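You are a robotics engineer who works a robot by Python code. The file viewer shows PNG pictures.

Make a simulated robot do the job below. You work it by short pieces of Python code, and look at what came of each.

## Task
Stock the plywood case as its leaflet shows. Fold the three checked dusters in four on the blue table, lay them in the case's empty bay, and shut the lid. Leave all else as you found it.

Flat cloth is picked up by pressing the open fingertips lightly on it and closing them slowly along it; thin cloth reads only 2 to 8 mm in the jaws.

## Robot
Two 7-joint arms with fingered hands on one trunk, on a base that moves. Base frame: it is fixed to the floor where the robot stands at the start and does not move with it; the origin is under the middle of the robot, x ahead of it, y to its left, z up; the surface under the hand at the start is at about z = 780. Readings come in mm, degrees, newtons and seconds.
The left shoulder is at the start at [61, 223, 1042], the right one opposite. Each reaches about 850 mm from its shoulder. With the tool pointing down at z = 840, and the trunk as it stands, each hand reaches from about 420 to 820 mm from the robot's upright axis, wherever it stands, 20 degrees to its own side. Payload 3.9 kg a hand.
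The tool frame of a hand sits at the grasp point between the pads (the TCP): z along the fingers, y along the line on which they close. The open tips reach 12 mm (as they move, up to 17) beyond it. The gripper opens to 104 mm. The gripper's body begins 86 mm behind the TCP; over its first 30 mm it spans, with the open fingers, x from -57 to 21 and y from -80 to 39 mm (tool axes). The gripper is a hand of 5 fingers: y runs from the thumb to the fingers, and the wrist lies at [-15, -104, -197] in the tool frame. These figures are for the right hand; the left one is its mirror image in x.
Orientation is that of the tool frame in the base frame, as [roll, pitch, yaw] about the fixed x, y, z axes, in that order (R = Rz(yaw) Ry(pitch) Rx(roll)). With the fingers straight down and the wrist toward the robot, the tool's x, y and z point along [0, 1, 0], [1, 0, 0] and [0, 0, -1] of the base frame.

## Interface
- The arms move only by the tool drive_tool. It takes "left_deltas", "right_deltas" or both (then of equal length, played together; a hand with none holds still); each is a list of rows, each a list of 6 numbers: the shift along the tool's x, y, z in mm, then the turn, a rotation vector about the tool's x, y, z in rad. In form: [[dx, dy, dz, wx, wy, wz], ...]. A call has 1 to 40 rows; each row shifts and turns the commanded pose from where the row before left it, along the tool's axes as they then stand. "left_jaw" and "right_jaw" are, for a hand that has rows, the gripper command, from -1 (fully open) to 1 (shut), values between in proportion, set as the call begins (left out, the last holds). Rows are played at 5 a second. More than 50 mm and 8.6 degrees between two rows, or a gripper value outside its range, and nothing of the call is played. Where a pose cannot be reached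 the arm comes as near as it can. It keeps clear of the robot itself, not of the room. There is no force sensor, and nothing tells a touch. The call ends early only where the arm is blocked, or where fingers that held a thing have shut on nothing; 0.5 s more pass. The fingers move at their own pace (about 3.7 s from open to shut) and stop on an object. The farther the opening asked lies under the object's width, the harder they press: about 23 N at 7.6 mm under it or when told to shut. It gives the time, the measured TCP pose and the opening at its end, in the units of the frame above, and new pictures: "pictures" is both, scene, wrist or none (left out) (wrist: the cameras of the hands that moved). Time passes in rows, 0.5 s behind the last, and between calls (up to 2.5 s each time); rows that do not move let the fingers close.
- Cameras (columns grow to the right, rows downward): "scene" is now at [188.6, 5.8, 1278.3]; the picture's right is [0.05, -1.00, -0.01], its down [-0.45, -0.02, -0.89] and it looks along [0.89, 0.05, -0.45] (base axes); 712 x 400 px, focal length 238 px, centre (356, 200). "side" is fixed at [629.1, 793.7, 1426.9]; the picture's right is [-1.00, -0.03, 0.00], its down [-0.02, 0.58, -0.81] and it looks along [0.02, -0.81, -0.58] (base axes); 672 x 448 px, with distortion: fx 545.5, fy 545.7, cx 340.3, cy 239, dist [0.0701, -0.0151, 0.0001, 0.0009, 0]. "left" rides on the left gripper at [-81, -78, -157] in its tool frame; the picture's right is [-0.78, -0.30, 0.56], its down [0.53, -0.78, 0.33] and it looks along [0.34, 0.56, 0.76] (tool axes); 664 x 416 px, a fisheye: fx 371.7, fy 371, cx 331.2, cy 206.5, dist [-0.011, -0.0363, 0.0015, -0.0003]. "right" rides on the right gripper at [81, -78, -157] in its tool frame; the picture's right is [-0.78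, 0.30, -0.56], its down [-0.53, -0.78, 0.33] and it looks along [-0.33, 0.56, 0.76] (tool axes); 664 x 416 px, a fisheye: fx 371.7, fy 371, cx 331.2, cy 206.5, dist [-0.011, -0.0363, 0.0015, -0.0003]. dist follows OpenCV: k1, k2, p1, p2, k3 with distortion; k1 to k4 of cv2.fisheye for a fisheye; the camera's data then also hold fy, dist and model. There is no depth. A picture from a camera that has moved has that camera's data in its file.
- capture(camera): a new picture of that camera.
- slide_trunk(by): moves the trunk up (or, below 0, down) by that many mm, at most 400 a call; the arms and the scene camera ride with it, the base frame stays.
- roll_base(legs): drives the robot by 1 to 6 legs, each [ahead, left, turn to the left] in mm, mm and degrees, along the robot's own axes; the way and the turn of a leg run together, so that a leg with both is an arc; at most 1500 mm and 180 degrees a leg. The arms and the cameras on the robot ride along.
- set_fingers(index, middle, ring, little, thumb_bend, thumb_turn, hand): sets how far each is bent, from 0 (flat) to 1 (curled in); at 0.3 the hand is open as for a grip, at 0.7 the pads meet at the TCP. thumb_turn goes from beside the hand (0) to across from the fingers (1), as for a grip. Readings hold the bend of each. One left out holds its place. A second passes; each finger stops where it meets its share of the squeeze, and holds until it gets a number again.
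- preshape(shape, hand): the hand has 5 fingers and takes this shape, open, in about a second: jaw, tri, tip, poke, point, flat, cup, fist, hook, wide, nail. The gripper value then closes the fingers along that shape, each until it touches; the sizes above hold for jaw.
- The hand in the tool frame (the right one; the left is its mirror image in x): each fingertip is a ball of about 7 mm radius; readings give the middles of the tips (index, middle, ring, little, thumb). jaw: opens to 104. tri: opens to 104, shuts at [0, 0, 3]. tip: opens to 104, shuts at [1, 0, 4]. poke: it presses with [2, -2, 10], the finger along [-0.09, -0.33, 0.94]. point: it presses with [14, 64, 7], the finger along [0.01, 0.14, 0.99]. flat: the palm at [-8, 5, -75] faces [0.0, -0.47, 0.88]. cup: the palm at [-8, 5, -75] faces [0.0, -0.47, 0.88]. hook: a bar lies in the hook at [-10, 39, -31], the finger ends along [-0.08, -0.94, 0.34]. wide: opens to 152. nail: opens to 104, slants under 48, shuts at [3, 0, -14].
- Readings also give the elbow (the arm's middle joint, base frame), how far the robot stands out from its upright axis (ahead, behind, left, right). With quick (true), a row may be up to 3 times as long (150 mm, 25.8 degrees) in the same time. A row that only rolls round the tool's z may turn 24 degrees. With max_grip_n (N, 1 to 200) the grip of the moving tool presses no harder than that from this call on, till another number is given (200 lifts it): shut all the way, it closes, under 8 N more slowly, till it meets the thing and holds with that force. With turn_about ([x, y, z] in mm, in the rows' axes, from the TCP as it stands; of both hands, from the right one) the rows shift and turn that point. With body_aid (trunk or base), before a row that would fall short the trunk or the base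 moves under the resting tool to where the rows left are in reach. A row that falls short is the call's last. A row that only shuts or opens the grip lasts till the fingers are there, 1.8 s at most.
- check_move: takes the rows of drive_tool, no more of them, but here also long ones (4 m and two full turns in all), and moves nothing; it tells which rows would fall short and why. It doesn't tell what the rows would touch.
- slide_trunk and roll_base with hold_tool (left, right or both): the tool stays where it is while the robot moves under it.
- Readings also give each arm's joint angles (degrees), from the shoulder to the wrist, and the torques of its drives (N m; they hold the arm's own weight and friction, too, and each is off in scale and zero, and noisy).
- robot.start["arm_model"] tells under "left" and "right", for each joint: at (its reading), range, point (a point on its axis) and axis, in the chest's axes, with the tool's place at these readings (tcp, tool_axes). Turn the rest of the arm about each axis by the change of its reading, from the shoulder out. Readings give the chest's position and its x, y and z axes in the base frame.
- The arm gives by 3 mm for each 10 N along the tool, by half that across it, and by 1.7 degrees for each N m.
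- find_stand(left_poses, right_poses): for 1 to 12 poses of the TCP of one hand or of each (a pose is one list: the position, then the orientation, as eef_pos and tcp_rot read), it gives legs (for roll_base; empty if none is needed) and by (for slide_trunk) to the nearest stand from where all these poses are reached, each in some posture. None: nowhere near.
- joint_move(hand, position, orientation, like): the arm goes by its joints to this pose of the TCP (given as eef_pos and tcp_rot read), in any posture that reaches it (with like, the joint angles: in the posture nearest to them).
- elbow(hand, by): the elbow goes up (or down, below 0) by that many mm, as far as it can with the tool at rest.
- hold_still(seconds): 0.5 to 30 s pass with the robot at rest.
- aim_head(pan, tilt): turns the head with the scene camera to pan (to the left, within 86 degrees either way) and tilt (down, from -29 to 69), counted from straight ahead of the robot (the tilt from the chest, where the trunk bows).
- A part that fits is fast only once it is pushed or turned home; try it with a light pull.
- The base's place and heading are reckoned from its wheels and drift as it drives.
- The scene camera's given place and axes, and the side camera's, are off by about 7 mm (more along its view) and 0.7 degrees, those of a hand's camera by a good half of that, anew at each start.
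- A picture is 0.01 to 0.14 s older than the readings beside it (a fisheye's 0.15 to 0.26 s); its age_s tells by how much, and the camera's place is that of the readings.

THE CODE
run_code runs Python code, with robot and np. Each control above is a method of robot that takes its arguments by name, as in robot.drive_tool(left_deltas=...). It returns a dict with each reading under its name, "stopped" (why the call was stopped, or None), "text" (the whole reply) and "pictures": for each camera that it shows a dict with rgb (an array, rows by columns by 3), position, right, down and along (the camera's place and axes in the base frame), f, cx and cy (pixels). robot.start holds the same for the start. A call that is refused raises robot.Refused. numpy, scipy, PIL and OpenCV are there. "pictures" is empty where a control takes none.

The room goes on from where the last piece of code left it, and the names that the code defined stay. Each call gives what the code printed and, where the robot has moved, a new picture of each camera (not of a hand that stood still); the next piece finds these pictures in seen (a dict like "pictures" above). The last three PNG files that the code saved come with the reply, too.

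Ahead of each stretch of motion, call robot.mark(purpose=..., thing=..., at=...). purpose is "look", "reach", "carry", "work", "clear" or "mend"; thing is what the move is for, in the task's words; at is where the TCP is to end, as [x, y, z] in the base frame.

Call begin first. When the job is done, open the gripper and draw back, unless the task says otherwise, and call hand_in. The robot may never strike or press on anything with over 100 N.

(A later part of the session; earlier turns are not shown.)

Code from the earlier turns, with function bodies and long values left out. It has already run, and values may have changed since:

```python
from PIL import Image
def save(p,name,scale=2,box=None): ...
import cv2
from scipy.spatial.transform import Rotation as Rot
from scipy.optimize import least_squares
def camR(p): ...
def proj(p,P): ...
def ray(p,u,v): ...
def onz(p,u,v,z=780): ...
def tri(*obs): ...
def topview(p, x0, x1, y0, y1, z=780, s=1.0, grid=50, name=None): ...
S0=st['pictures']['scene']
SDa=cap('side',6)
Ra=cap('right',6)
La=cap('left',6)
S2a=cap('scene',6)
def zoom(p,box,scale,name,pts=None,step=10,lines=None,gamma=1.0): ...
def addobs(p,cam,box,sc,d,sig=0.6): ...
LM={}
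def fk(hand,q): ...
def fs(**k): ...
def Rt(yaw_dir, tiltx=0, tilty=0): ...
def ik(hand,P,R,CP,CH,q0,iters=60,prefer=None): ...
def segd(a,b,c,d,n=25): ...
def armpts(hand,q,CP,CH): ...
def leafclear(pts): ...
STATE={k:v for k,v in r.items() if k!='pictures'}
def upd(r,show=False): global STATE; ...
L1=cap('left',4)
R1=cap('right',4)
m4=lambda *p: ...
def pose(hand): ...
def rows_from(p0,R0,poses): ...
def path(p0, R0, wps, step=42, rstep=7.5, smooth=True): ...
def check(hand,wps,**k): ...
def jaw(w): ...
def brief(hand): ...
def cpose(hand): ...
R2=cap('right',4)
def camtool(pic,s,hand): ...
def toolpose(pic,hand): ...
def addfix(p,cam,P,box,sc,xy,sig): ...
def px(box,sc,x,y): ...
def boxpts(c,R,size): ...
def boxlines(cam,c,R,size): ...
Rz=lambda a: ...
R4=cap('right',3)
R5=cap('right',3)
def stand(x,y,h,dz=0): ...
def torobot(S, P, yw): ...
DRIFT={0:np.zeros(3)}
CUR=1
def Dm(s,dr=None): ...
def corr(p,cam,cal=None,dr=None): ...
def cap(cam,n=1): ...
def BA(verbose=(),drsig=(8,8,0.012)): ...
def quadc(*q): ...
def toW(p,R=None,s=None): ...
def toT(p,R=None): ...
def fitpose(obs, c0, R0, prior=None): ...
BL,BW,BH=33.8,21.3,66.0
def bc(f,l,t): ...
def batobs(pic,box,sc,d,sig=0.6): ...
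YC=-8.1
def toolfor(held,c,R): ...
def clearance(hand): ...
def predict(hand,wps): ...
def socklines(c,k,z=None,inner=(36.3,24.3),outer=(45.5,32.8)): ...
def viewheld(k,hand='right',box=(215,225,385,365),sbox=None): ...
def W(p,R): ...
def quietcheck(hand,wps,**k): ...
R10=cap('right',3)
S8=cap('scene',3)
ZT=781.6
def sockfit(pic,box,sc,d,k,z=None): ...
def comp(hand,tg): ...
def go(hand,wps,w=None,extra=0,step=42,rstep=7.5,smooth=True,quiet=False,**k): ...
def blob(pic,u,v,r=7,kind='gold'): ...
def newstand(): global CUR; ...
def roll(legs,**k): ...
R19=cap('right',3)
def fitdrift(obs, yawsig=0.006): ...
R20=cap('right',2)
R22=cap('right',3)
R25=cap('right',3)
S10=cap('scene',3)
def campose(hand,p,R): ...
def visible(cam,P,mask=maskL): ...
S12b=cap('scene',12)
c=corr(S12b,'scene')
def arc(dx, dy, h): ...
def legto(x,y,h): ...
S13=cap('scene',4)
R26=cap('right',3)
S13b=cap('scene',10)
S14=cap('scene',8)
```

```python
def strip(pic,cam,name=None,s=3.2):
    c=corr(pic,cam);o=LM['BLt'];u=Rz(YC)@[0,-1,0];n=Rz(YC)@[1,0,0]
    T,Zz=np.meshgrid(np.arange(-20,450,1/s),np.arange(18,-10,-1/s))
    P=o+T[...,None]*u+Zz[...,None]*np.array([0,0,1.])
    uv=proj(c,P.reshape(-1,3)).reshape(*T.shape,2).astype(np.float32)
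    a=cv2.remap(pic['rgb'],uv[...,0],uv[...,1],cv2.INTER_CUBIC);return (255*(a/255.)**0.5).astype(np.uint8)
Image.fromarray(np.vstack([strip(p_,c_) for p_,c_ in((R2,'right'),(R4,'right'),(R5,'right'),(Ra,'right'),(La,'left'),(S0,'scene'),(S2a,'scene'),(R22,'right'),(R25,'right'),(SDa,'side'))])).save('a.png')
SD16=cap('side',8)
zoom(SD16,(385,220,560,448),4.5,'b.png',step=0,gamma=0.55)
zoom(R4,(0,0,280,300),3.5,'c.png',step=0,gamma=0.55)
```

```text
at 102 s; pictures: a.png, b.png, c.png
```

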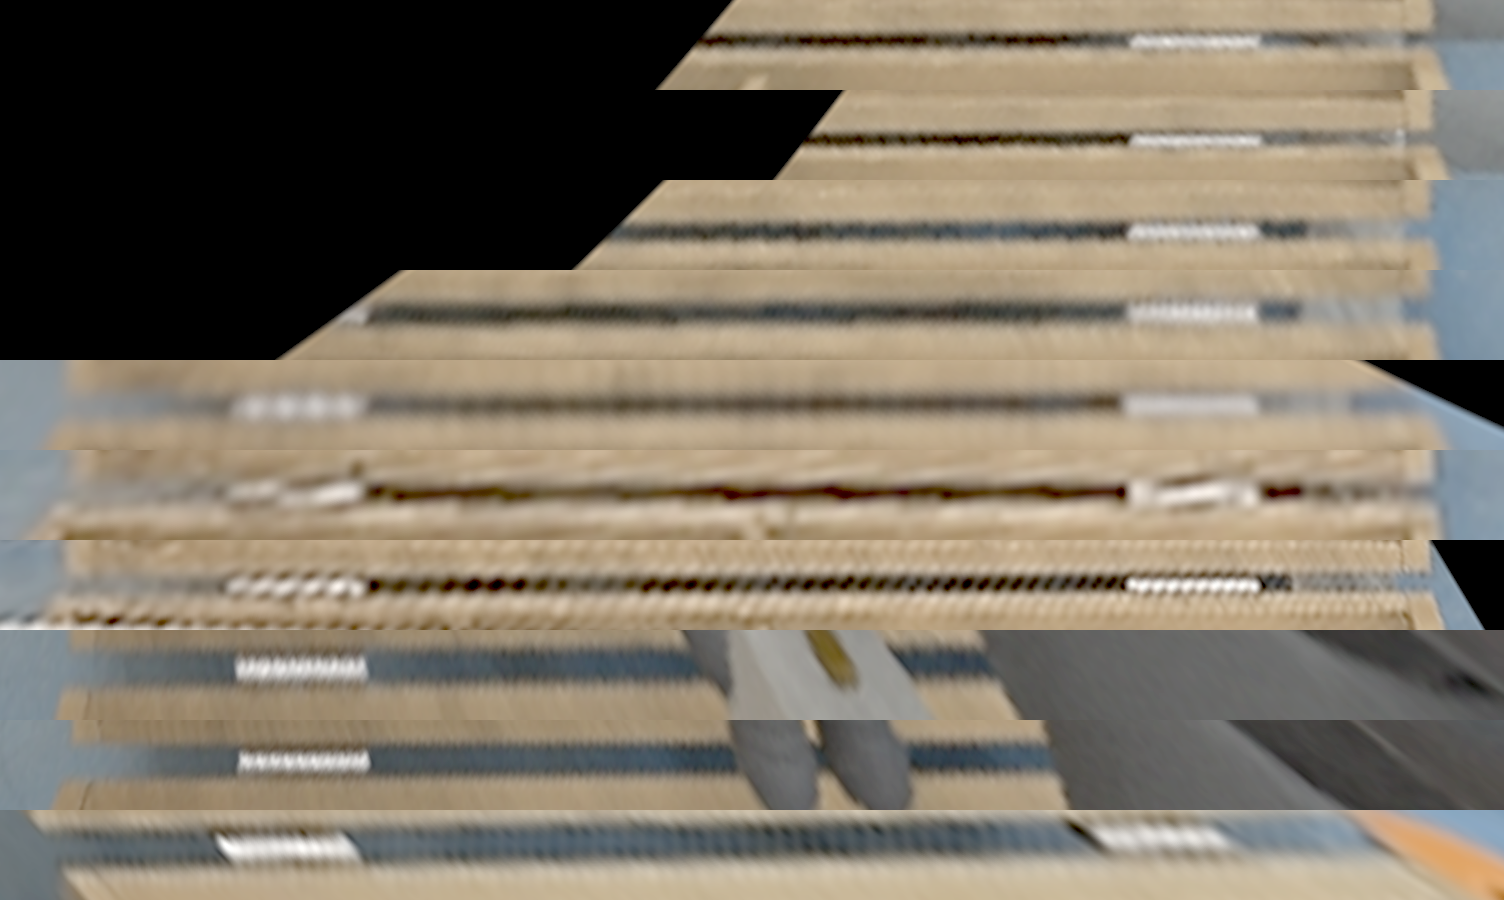

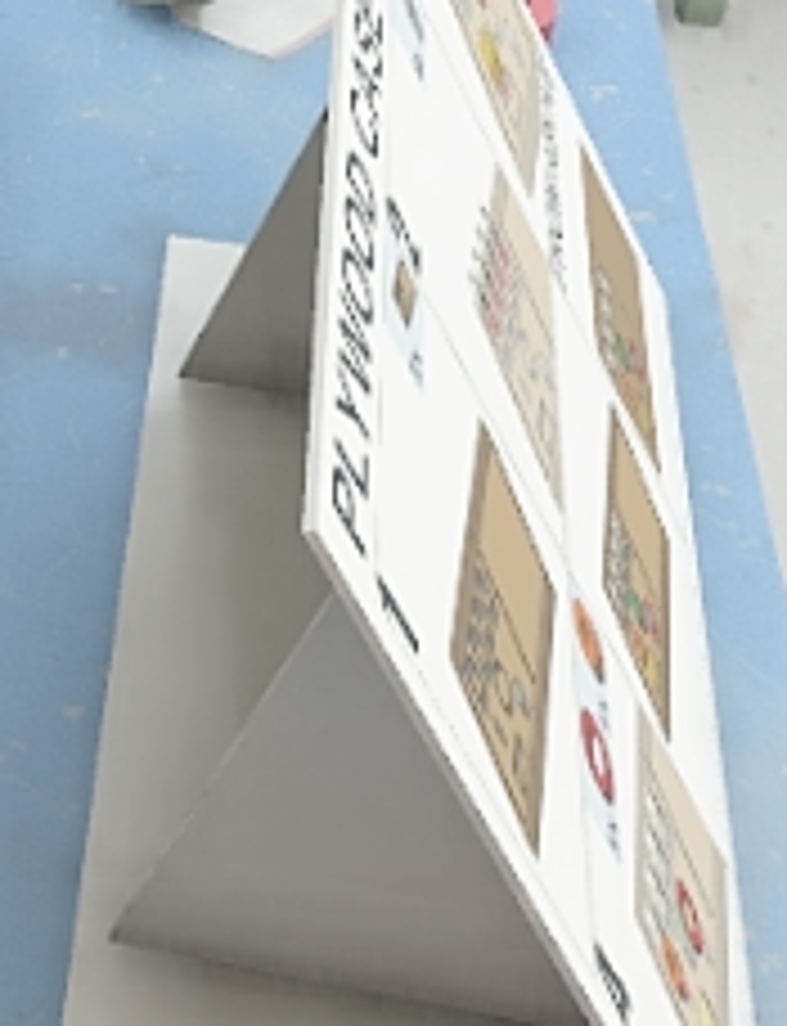

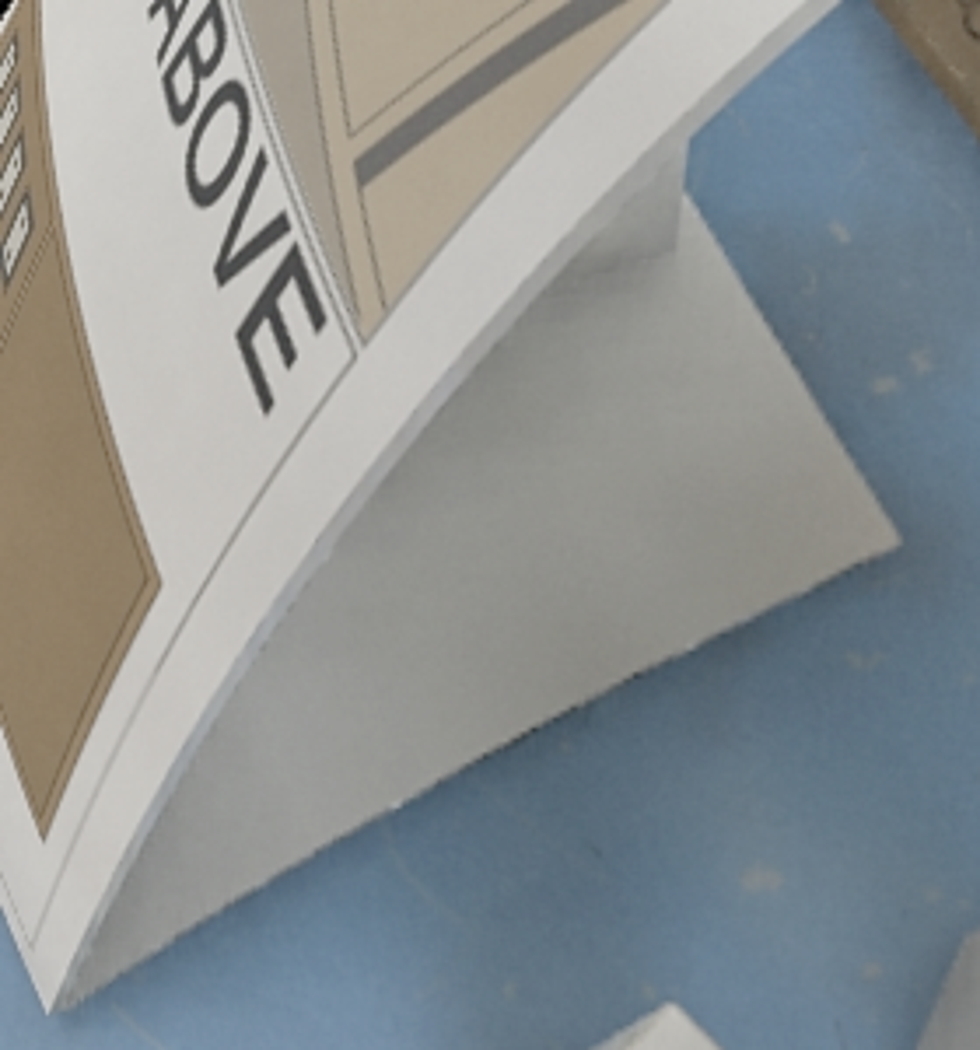

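```python
Pq=LM['BRt']+Rz(YC)@[0,22,3]
tiles=[]
for p_,c_ in((Ra,'right'),(R1,'right'),(R2,'right'),(R4,'right'),(R5,'right'),(R19,'right'),(R20,'right'),(La,'left'),(L1,'left'),(S8,'scene'),(S10,'scene'),(SD16,'side')):
    u,v=proj(corr(p_,c_),Pq)[0].astype(int);r_=24 if c_!='scene' else 14
    a=Image.fromarray((255*(p_['rgb']/255.)**0.65).astype(np.uint8)).crop((u-r_,v-r_,u+r_,v+r_)).resize((384,384),Image.BICUBIC);tiles.append(np.array(a))
Image.fromarray(np.vstack([np.hstack(tiles[i:i+4]) for i in(0,4,8)])).save('a.png')
```

```text
at 102 s; pictures: a.png
```

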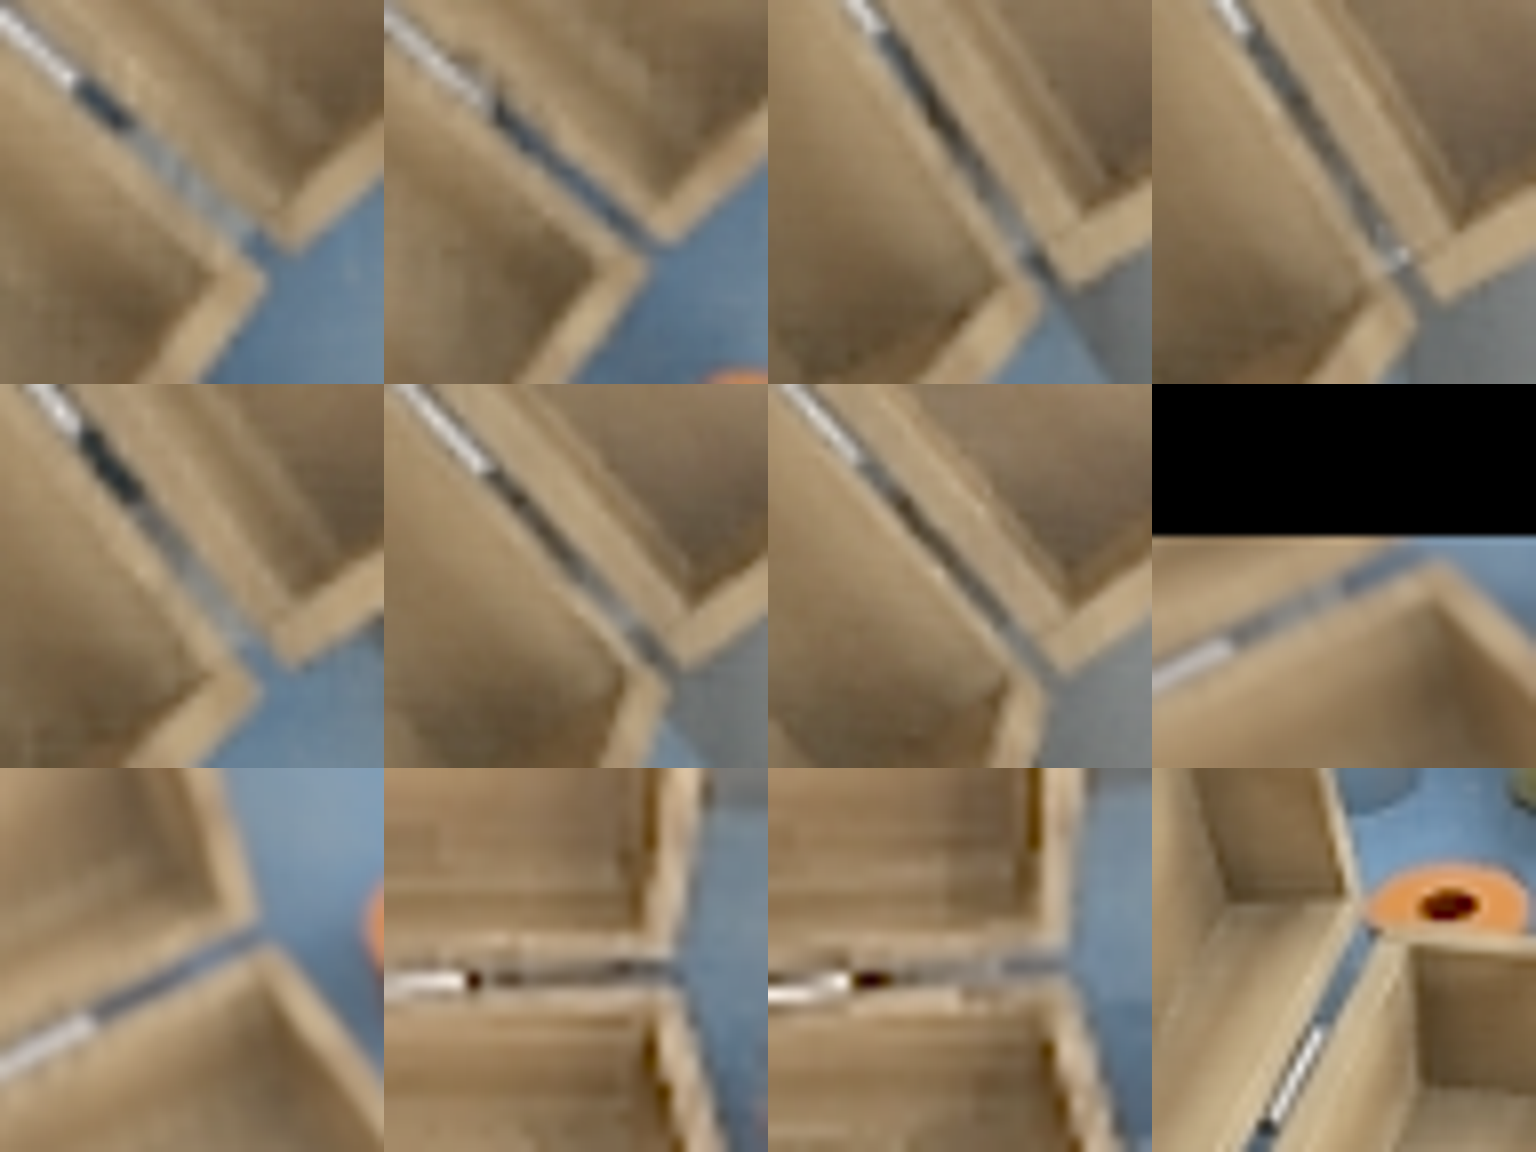

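```python
robot.mark(purpose="reach", thing="fourth battery", at=[840,-260,900])
l1=legto(-520,-110,92)
d=Rz(-92)@[-20+520,10+110,0];l2=arc(d[0],d[1],12-92)
print(l1,l2)
roll([l1,l2])
upd(robot.aim_head(pan=-22,tilt=50))
S15=cap('scene',3);R27=cap('right',3);L5=cap('left',3)
zoom(S15,(170,40,520,300),4.2,'a.png',step=20,pts=proj(corr(S15,'scene'),[LM[k] for k in('b1f','b1n','S4','spool','tin','w1','w2','w3','w4','w5','lfR','lfL','FRt','BRt','fuse')]))
```

```text
[-265.459367847081, -262.1115919624389, -88.39906826024814] [437.0380304916722, -347.688887148897, -80.0]
base [-21.7, -14.0, 9.6] t 110.1 R [496.3, -118.4, 1120.1] L [396.1, 252.6, 1273.0]
at 112 s; pictures: scene, right, left, side, a.png
```

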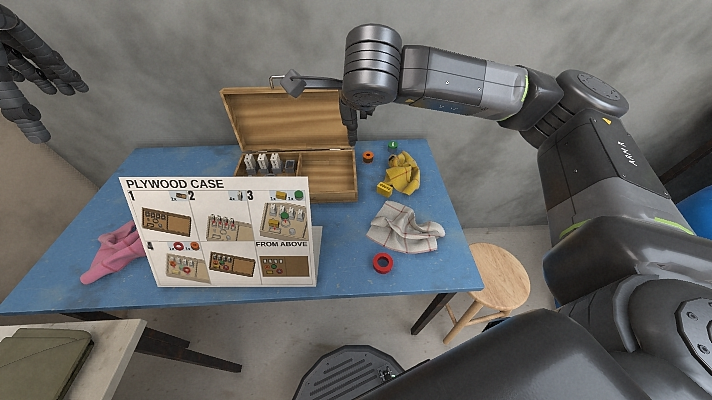

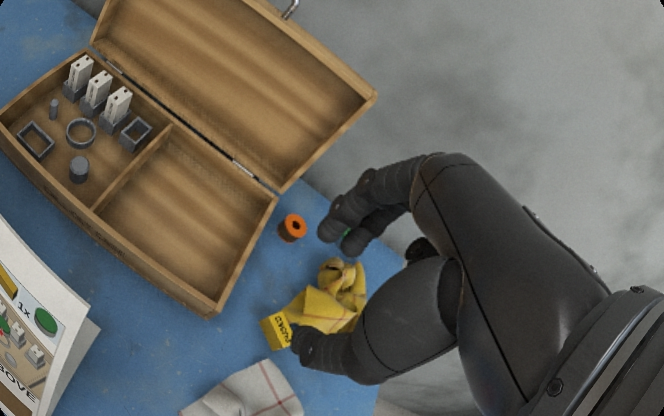

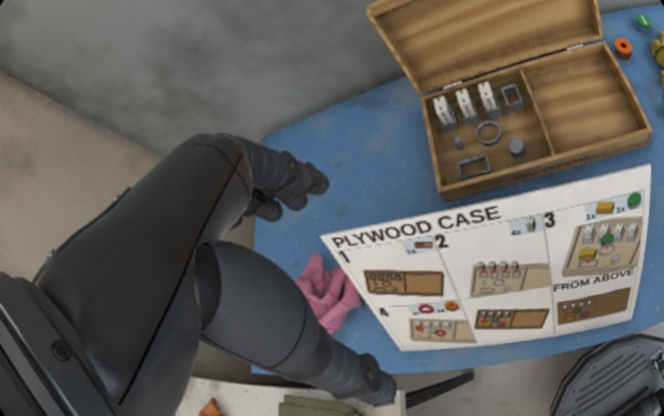

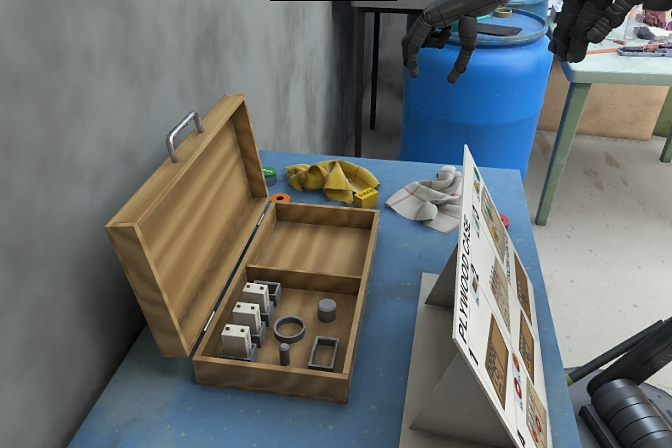

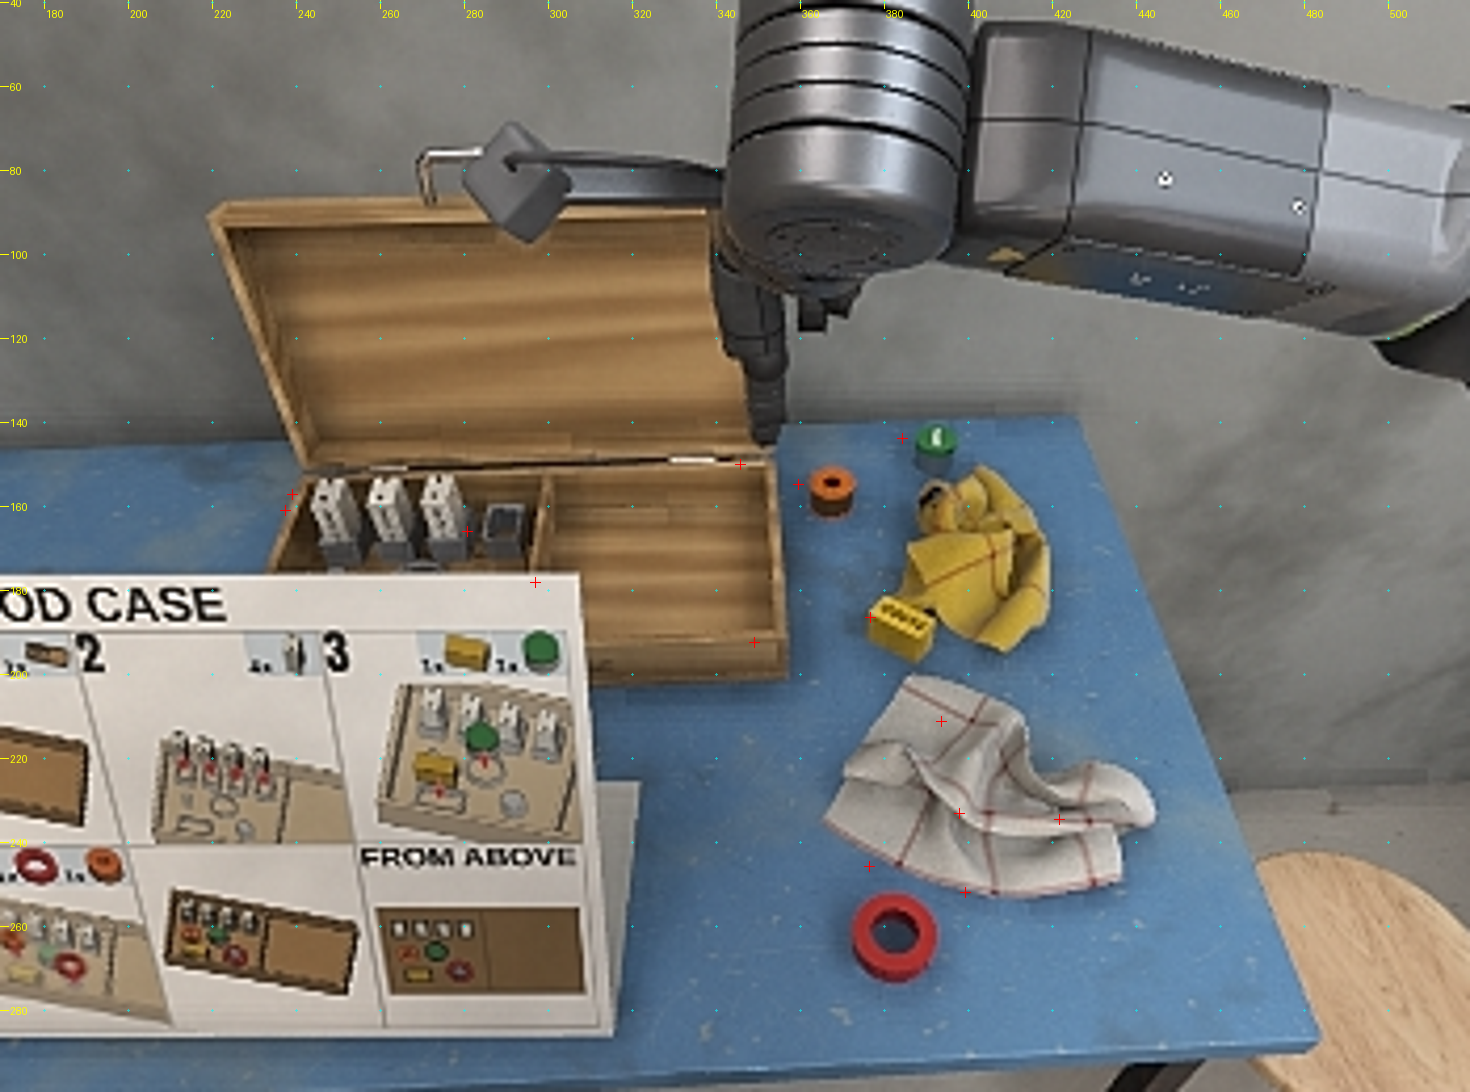

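```python
bx=(170,40)
def fitdrift(obs,yawsig=0.006,possig=10):
    d0=DRIFT[CUR].copy()
    def res(d):
        dr={CUR:d};return np.concatenate([(proj(corr({**p,'stand':CUR},p['cam'],None,dr),P)[0]-uv)/0.6 for p,P,uv in obs]+[(d-d0)/[possig,possig,yawsig]])
    s=least_squares(res,d0,x_scale=[1,1,.002],loss='soft_l1');DRIFT[CUR]=s.x
    print('drift',s.x[:2].round(1),np.degrees(s.x[2]).round(2),'res px',(s.fun[:-3]*0.6).round(1))
fitdrift([(S15,LM[k],px(bx,4.2,*v)) for k,v in dict(spool=(832,482),tin=(936,438),w1=(973,720),w2=(900,863),w3=(995,891),w4=(990,812),w5=(1090,820),lfR=(579,574),FRt=(788,640),S4=(505,520),lfB=(640,783),tFR=(1320,1044)).items()]+[(S15,LM['lfL'],(119,177))],0.05,40)
roll([legto(168,45,12)])
upd(robot.hold_still(seconds=0.5))
S16=cap('scene',3);R28=cap('right',3)
zoom(R28,(60,60,400,400),4,'a.png',step=20,pts=proj(corr(R28,'right'),[LM[k] for k in('b1f','b1n','S4','spool','tin','FRt','BRt','fuse','peg','pin','ring','fh')]))
c=corr(S8,'scene');print('table back edge',[onz(c,*q,ZT).round(0) for q in((157,161.5),(420,149),(478,147))])
c=corr(R10,'right');print([onz(c,x/2.3,y/2.3,ZT).round(0) for x,y in((510,0),(650,228),(778,428),(740,535),(480,950))])
```

```text
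drift [-1.8 29.8] 1.9 res px [ 0.1 -0.1  0.3  0.1 -0.1  0.3 -0.3  0.2  0.   0.1 -0.   0.3  0.1  0.3
  0.1 -0.4 -0.1 -0.4 -0.2  0.5  0.3 -0.3  0.5 -1.3 -0.5 -0.4]
base [177.0, 25.8, 10.2] t 114.6 R [696.4, -69.6, 1119.2] L [593.3, 300.8, 1272.1]
table back edge [array([1043.,  751.,  782.]), array([ 899., -270.,  782.]), array([ 861., -505.,  782.])]
[array([ 904., -261.,  782.]), array([ 885., -372.,  782.]), array([ 872., -477.,  782.]), array([ 815., -483.,  782.]), array([ 624., -456.,  782.])]
at 115 s; pictures: scene, right, left, side, a.png
```

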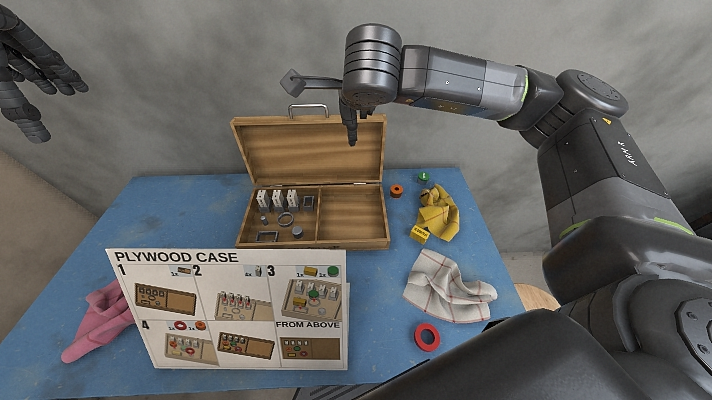

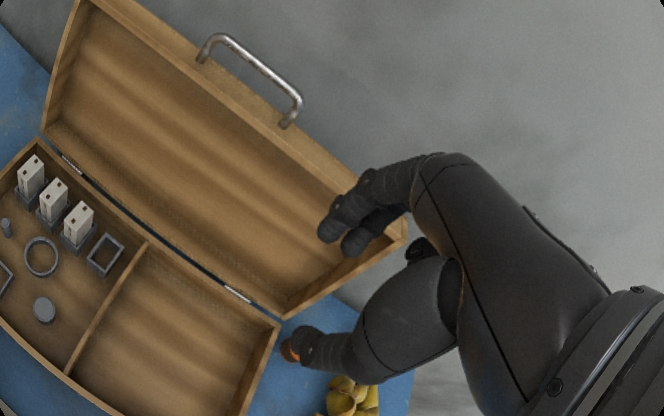

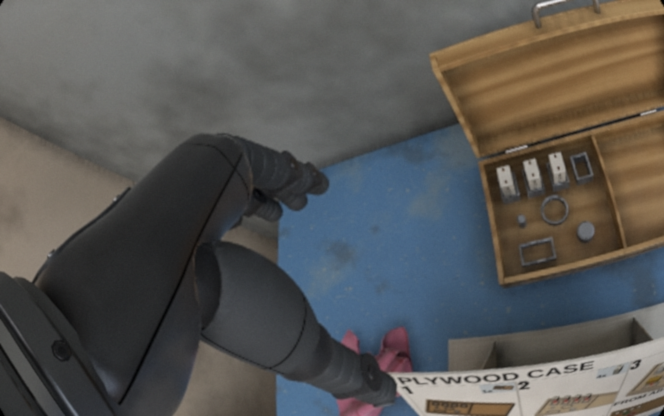

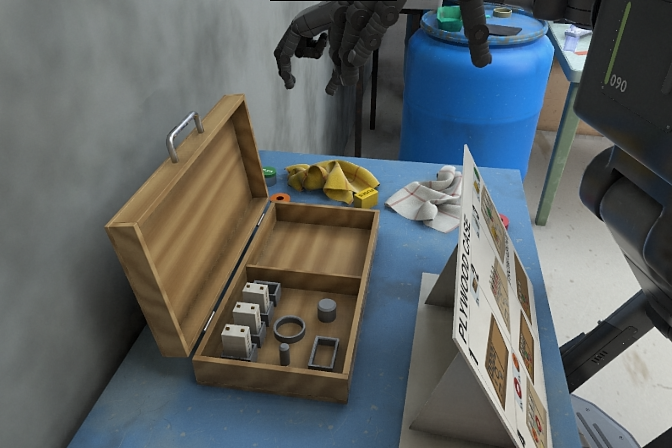

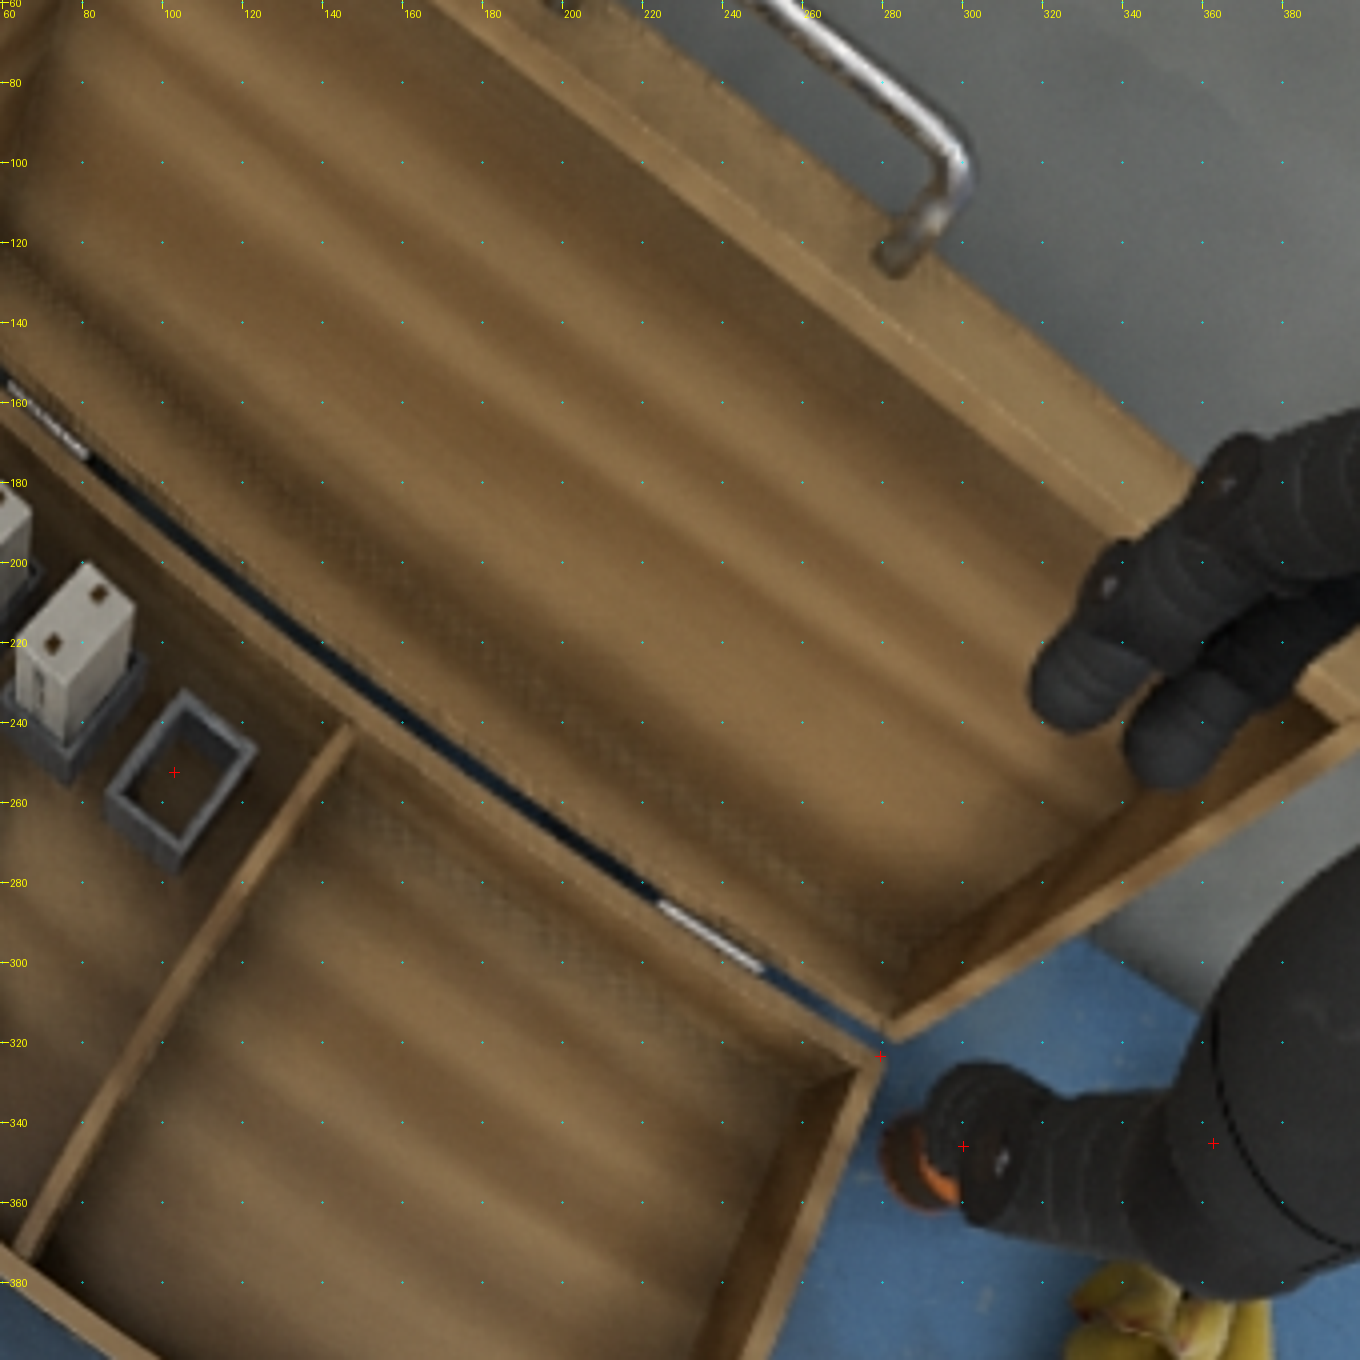

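```python
fitdrift([(R28,LM['S4'],px((60,60),4,*quadc((184,688),(258,748),(176,852),(105,795)))),(R28,LM['BRt'],px((60,60),4,886,1058)),(R28,LM['peg'],(44,307.5)),(R28,LM['ring'],(41,255)),(S16,LM['spool'],(397.5,188.5)),(S16,LM['tin'],(424,176))])
for P,a in(([820,-280,915],(-8,0,40)),([820,-300,930],(-8,0,45)),([810,-270,920],(0,0,40)),([820,-270,900],(-8,0,55)),([820,-270,900],(10,0,50)),([820,-260,920],(-20,0,45))):
    Rg=Rt(*a);cam=campose('right',np.array(P,float),Rg)
    wps=[W([730,-230,1040],Rt(-4,0,20)),W(P,Rg)]
    print(P,a,cam['position'].round(0),proj(cam,[[862,-148,848],[862,-148,782]]).round(0).tolist(),quietcheck('right',wps))
```

```text
drift [-3.6 30.6] 2.39 res px [ 0.9 -0.4  0.2  0.1 -0.7  0.1 -0.1  0.4 -1.1 -0.2 -0.2 -0.4]
[820, -280, 915] (-8, 0, 40) [ 737. -308. 1087.] [[185.0, 243.0], [212.0, 278.0]] every row is in reach
[820, -300, 930] (-8, 0, 45) [ 735. -343. 1098.] [[185.0, 259.0], [215.0, 291.0]] every row is in reach
[810, -270, 920] (0, 0, 40) [ 732. -309. 1092.] [[216.0, 222.0], [238.0, 260.0]] right hand would fall short: row 9 (row 9: joint 7 at its end (1 is at the shoulder); short by 6.0 mm and 1.0 degrees; another posture of the arm reaches the last pose; w
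[820, -270, 900] (-8, 0, 55) [ 731. -341. 1056.] [[219.0, 260.0], [256.0, 296.0]] right hand would fall short: row 10 (row 10: joint 7 at its end (1 is at the shoulder); short by 16.0 mm and 3.0 degrees; another posture of the arm reaches the last pose
[820, -270, 900] (10, 0, 50) [ 755. -351. 1063.] [[241.0, 217.0], [269.0, 258.0]] right hand would fall short: row 9, 10 (row 9: joint 7 at its end (1 is at the shoulder); short by 32.0 mm and 6.0 degrees; another posture of the arm reaches the last po
[820, -260, 920] (-20, 0, 45) [ 728. -284. 1088.] [[203.0, 282.0], [233.0, 313.0]] every row is in reach
at 115 s; pictures: scene, side
```

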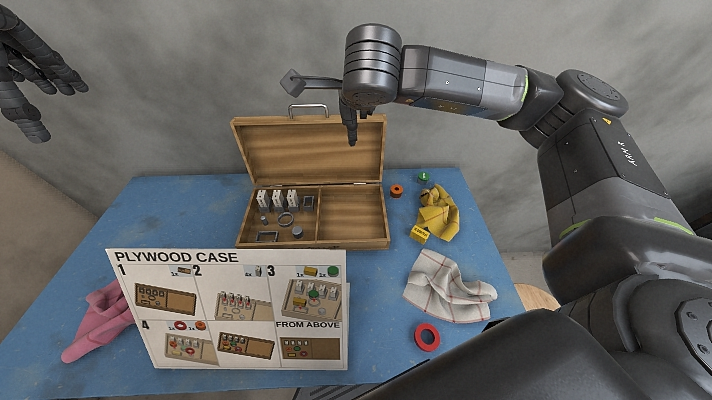

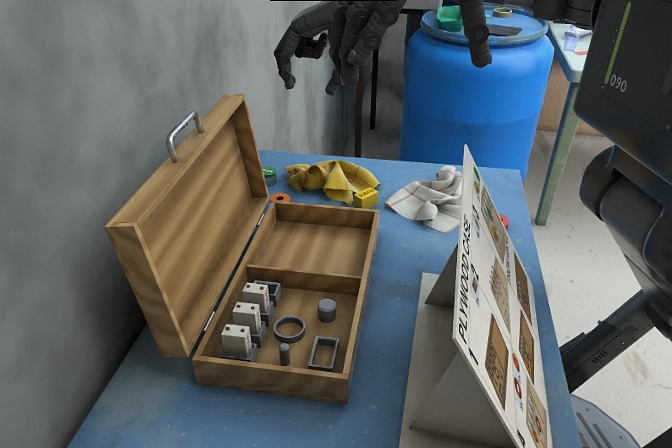

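```python
wps=[W([725,-235,1040],Rt(-4,0,20)),W([820,-292,922],Rt(-8,0,42))]
go('right',wps,extra=2)
R29=cap('right',4);SD17=cap('side',3)
zoom(R29,(90,120,380,380),5,'a.png',gamma=0.7,pts=proj(corr(R29,'right'),[LM[k] for k in('spool','tin','BRt')]))
```

```text
right t 118.8 W [ 817.3 -292.1  922.9] [-179.9, -41.8, 79.3] w 46.6 rows 11 err [-2.7  0.   0.9] [-0.1 -0.2  0.2] q [  41   68  -49   69  -66   34 -172]
at 119 s; pictures: scene, right, side, a.png
```

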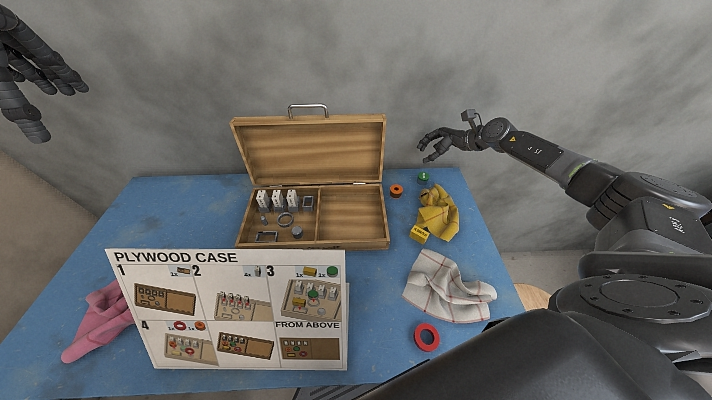

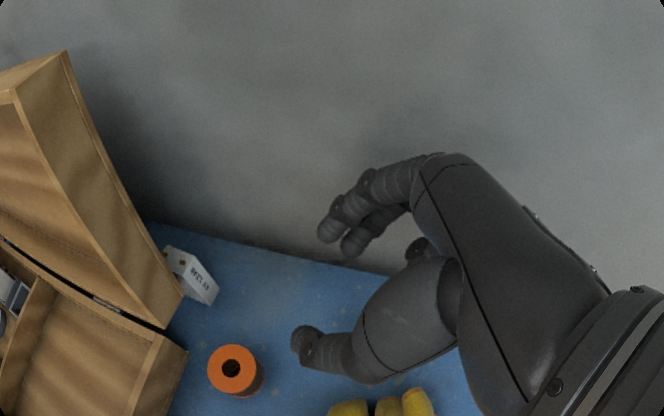

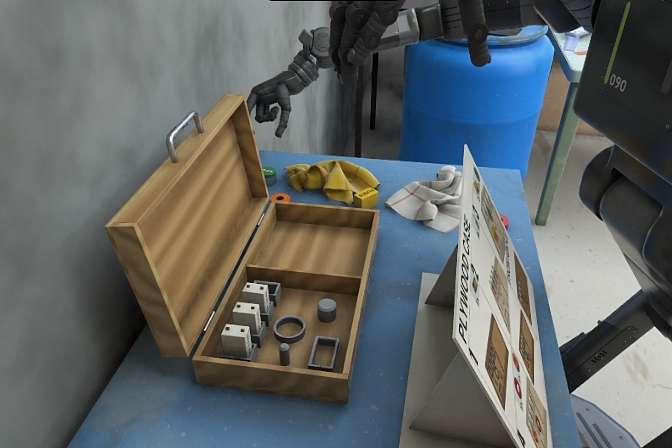

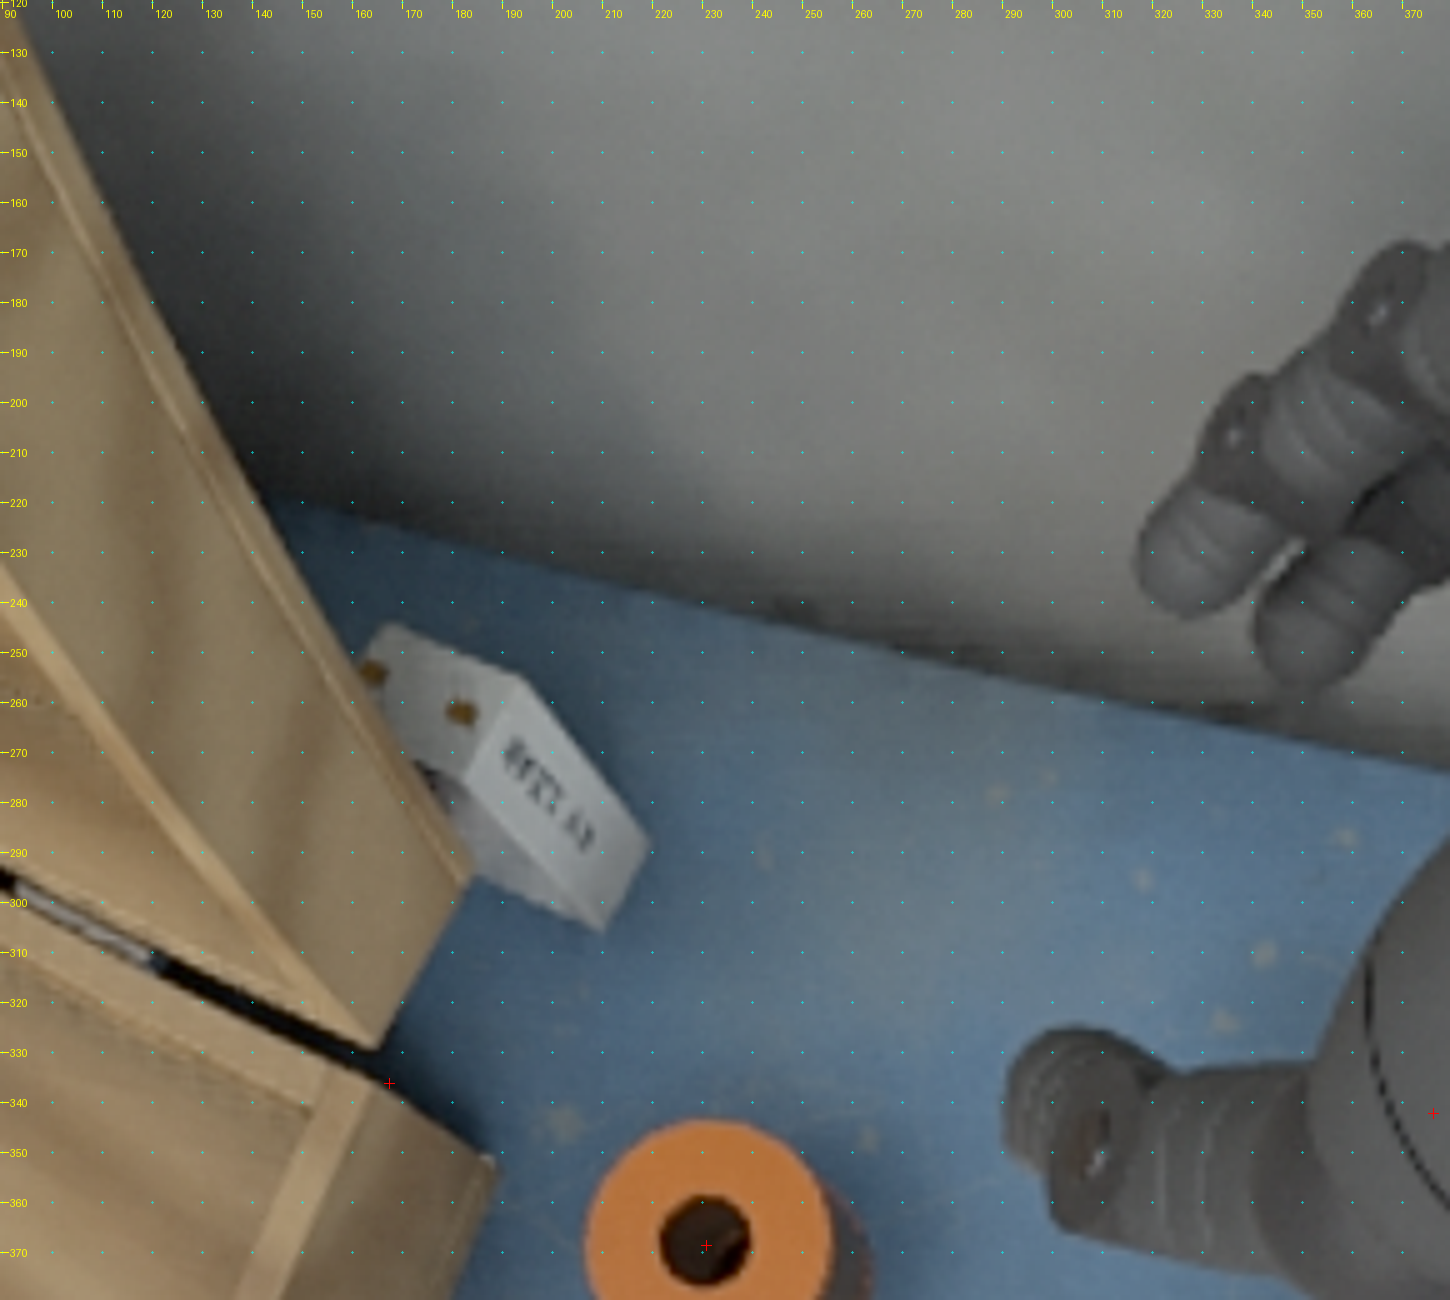

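```python
bx=(90,120)
o1=batobs(R29,bx,5,dict(n=(461,713),f=(371,673),nlt=(465,778),nrt=(520,677),frt=(388,622),nlb=(603,931),nrb=(652,842)))
cD,RD=fitpose(o1,np.array([860,-145,ZT]),Rz(80),prior=[20,20,0.7,0.002,0.002,0.5]);yD=Rot.from_matrix(RD).as_euler('xyz',degrees=True)[2];print(cD,yD)
CF=lambda P:Rz(-YC)@(np.array(P)-LM['BRt']*[1,1,0])   # case frame from back right corner: x back, y left
print('battery corners in case frame',np.array([CF(p) for p in boxpts(cD+[0,0,BH/2],RD,[BL,BW,BH])])[1::2].round(1))
c=corr(R29,'right')
def onplane(c,u,v,P0,n):
    d=ray(c,u,v);return c['position']+d*((np.array(P0)-c['position'])@n)/(d@n)
nl=Rz(YC)@[0,1,0]
for nm,uv in(('case BRt',px(bx,5,372,1090)),('lid rim bottom',px(bx,5,380,1048)),('lid back bottom',px(bx,5,473,878)),('lid back top',(65,50)),('lid rim top',(14,92))):
    print(nm,CF(onplane(c,*uv,LM['BRt'],nl)).round(1))
print('table back edge',[CF(onz(c,*px(bx,5,*q),ZT)).round(0) for q in((280,497),(700,600),(1440,770))])
print('spool',CF(LM['spool']).round(0),'tin',CF(LM['tin']).round(0))
zoom(R29,(0,20,200,200),5,'a.png',gamma=0.7)
```

```text
fit rms 0.66 sd [0.4 0.5 0.7] [0.1 0.1 0.8]
[ 856.02187829 -140.13503455  781.665475  ] 77.99675980286743
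battery corners in case frame [[ 73.2   3.2 847.7]
 [ 52.    4.6 847.7]
 [ 75.5  36.9 847.7]
 [ 54.3  38.3 847.7]]
case BRt [ -2.7  -0.  837.4]
lid rim bottom [  4.2   0.  840.5]
lid back bottom [ 38.7  -0.  837.5]
lid back top [  70.4    0.  1053.1]
lid rim top [  33.    -0.  1056.7]
table back edge [array([126., 145., 782.]), array([129.,  19., 782.]), array([ 130., -143.,  782.])]
spool [ -2. -54. 809.] tin [  54. -161.  812.]
at 119 s; pictures: a.png
```

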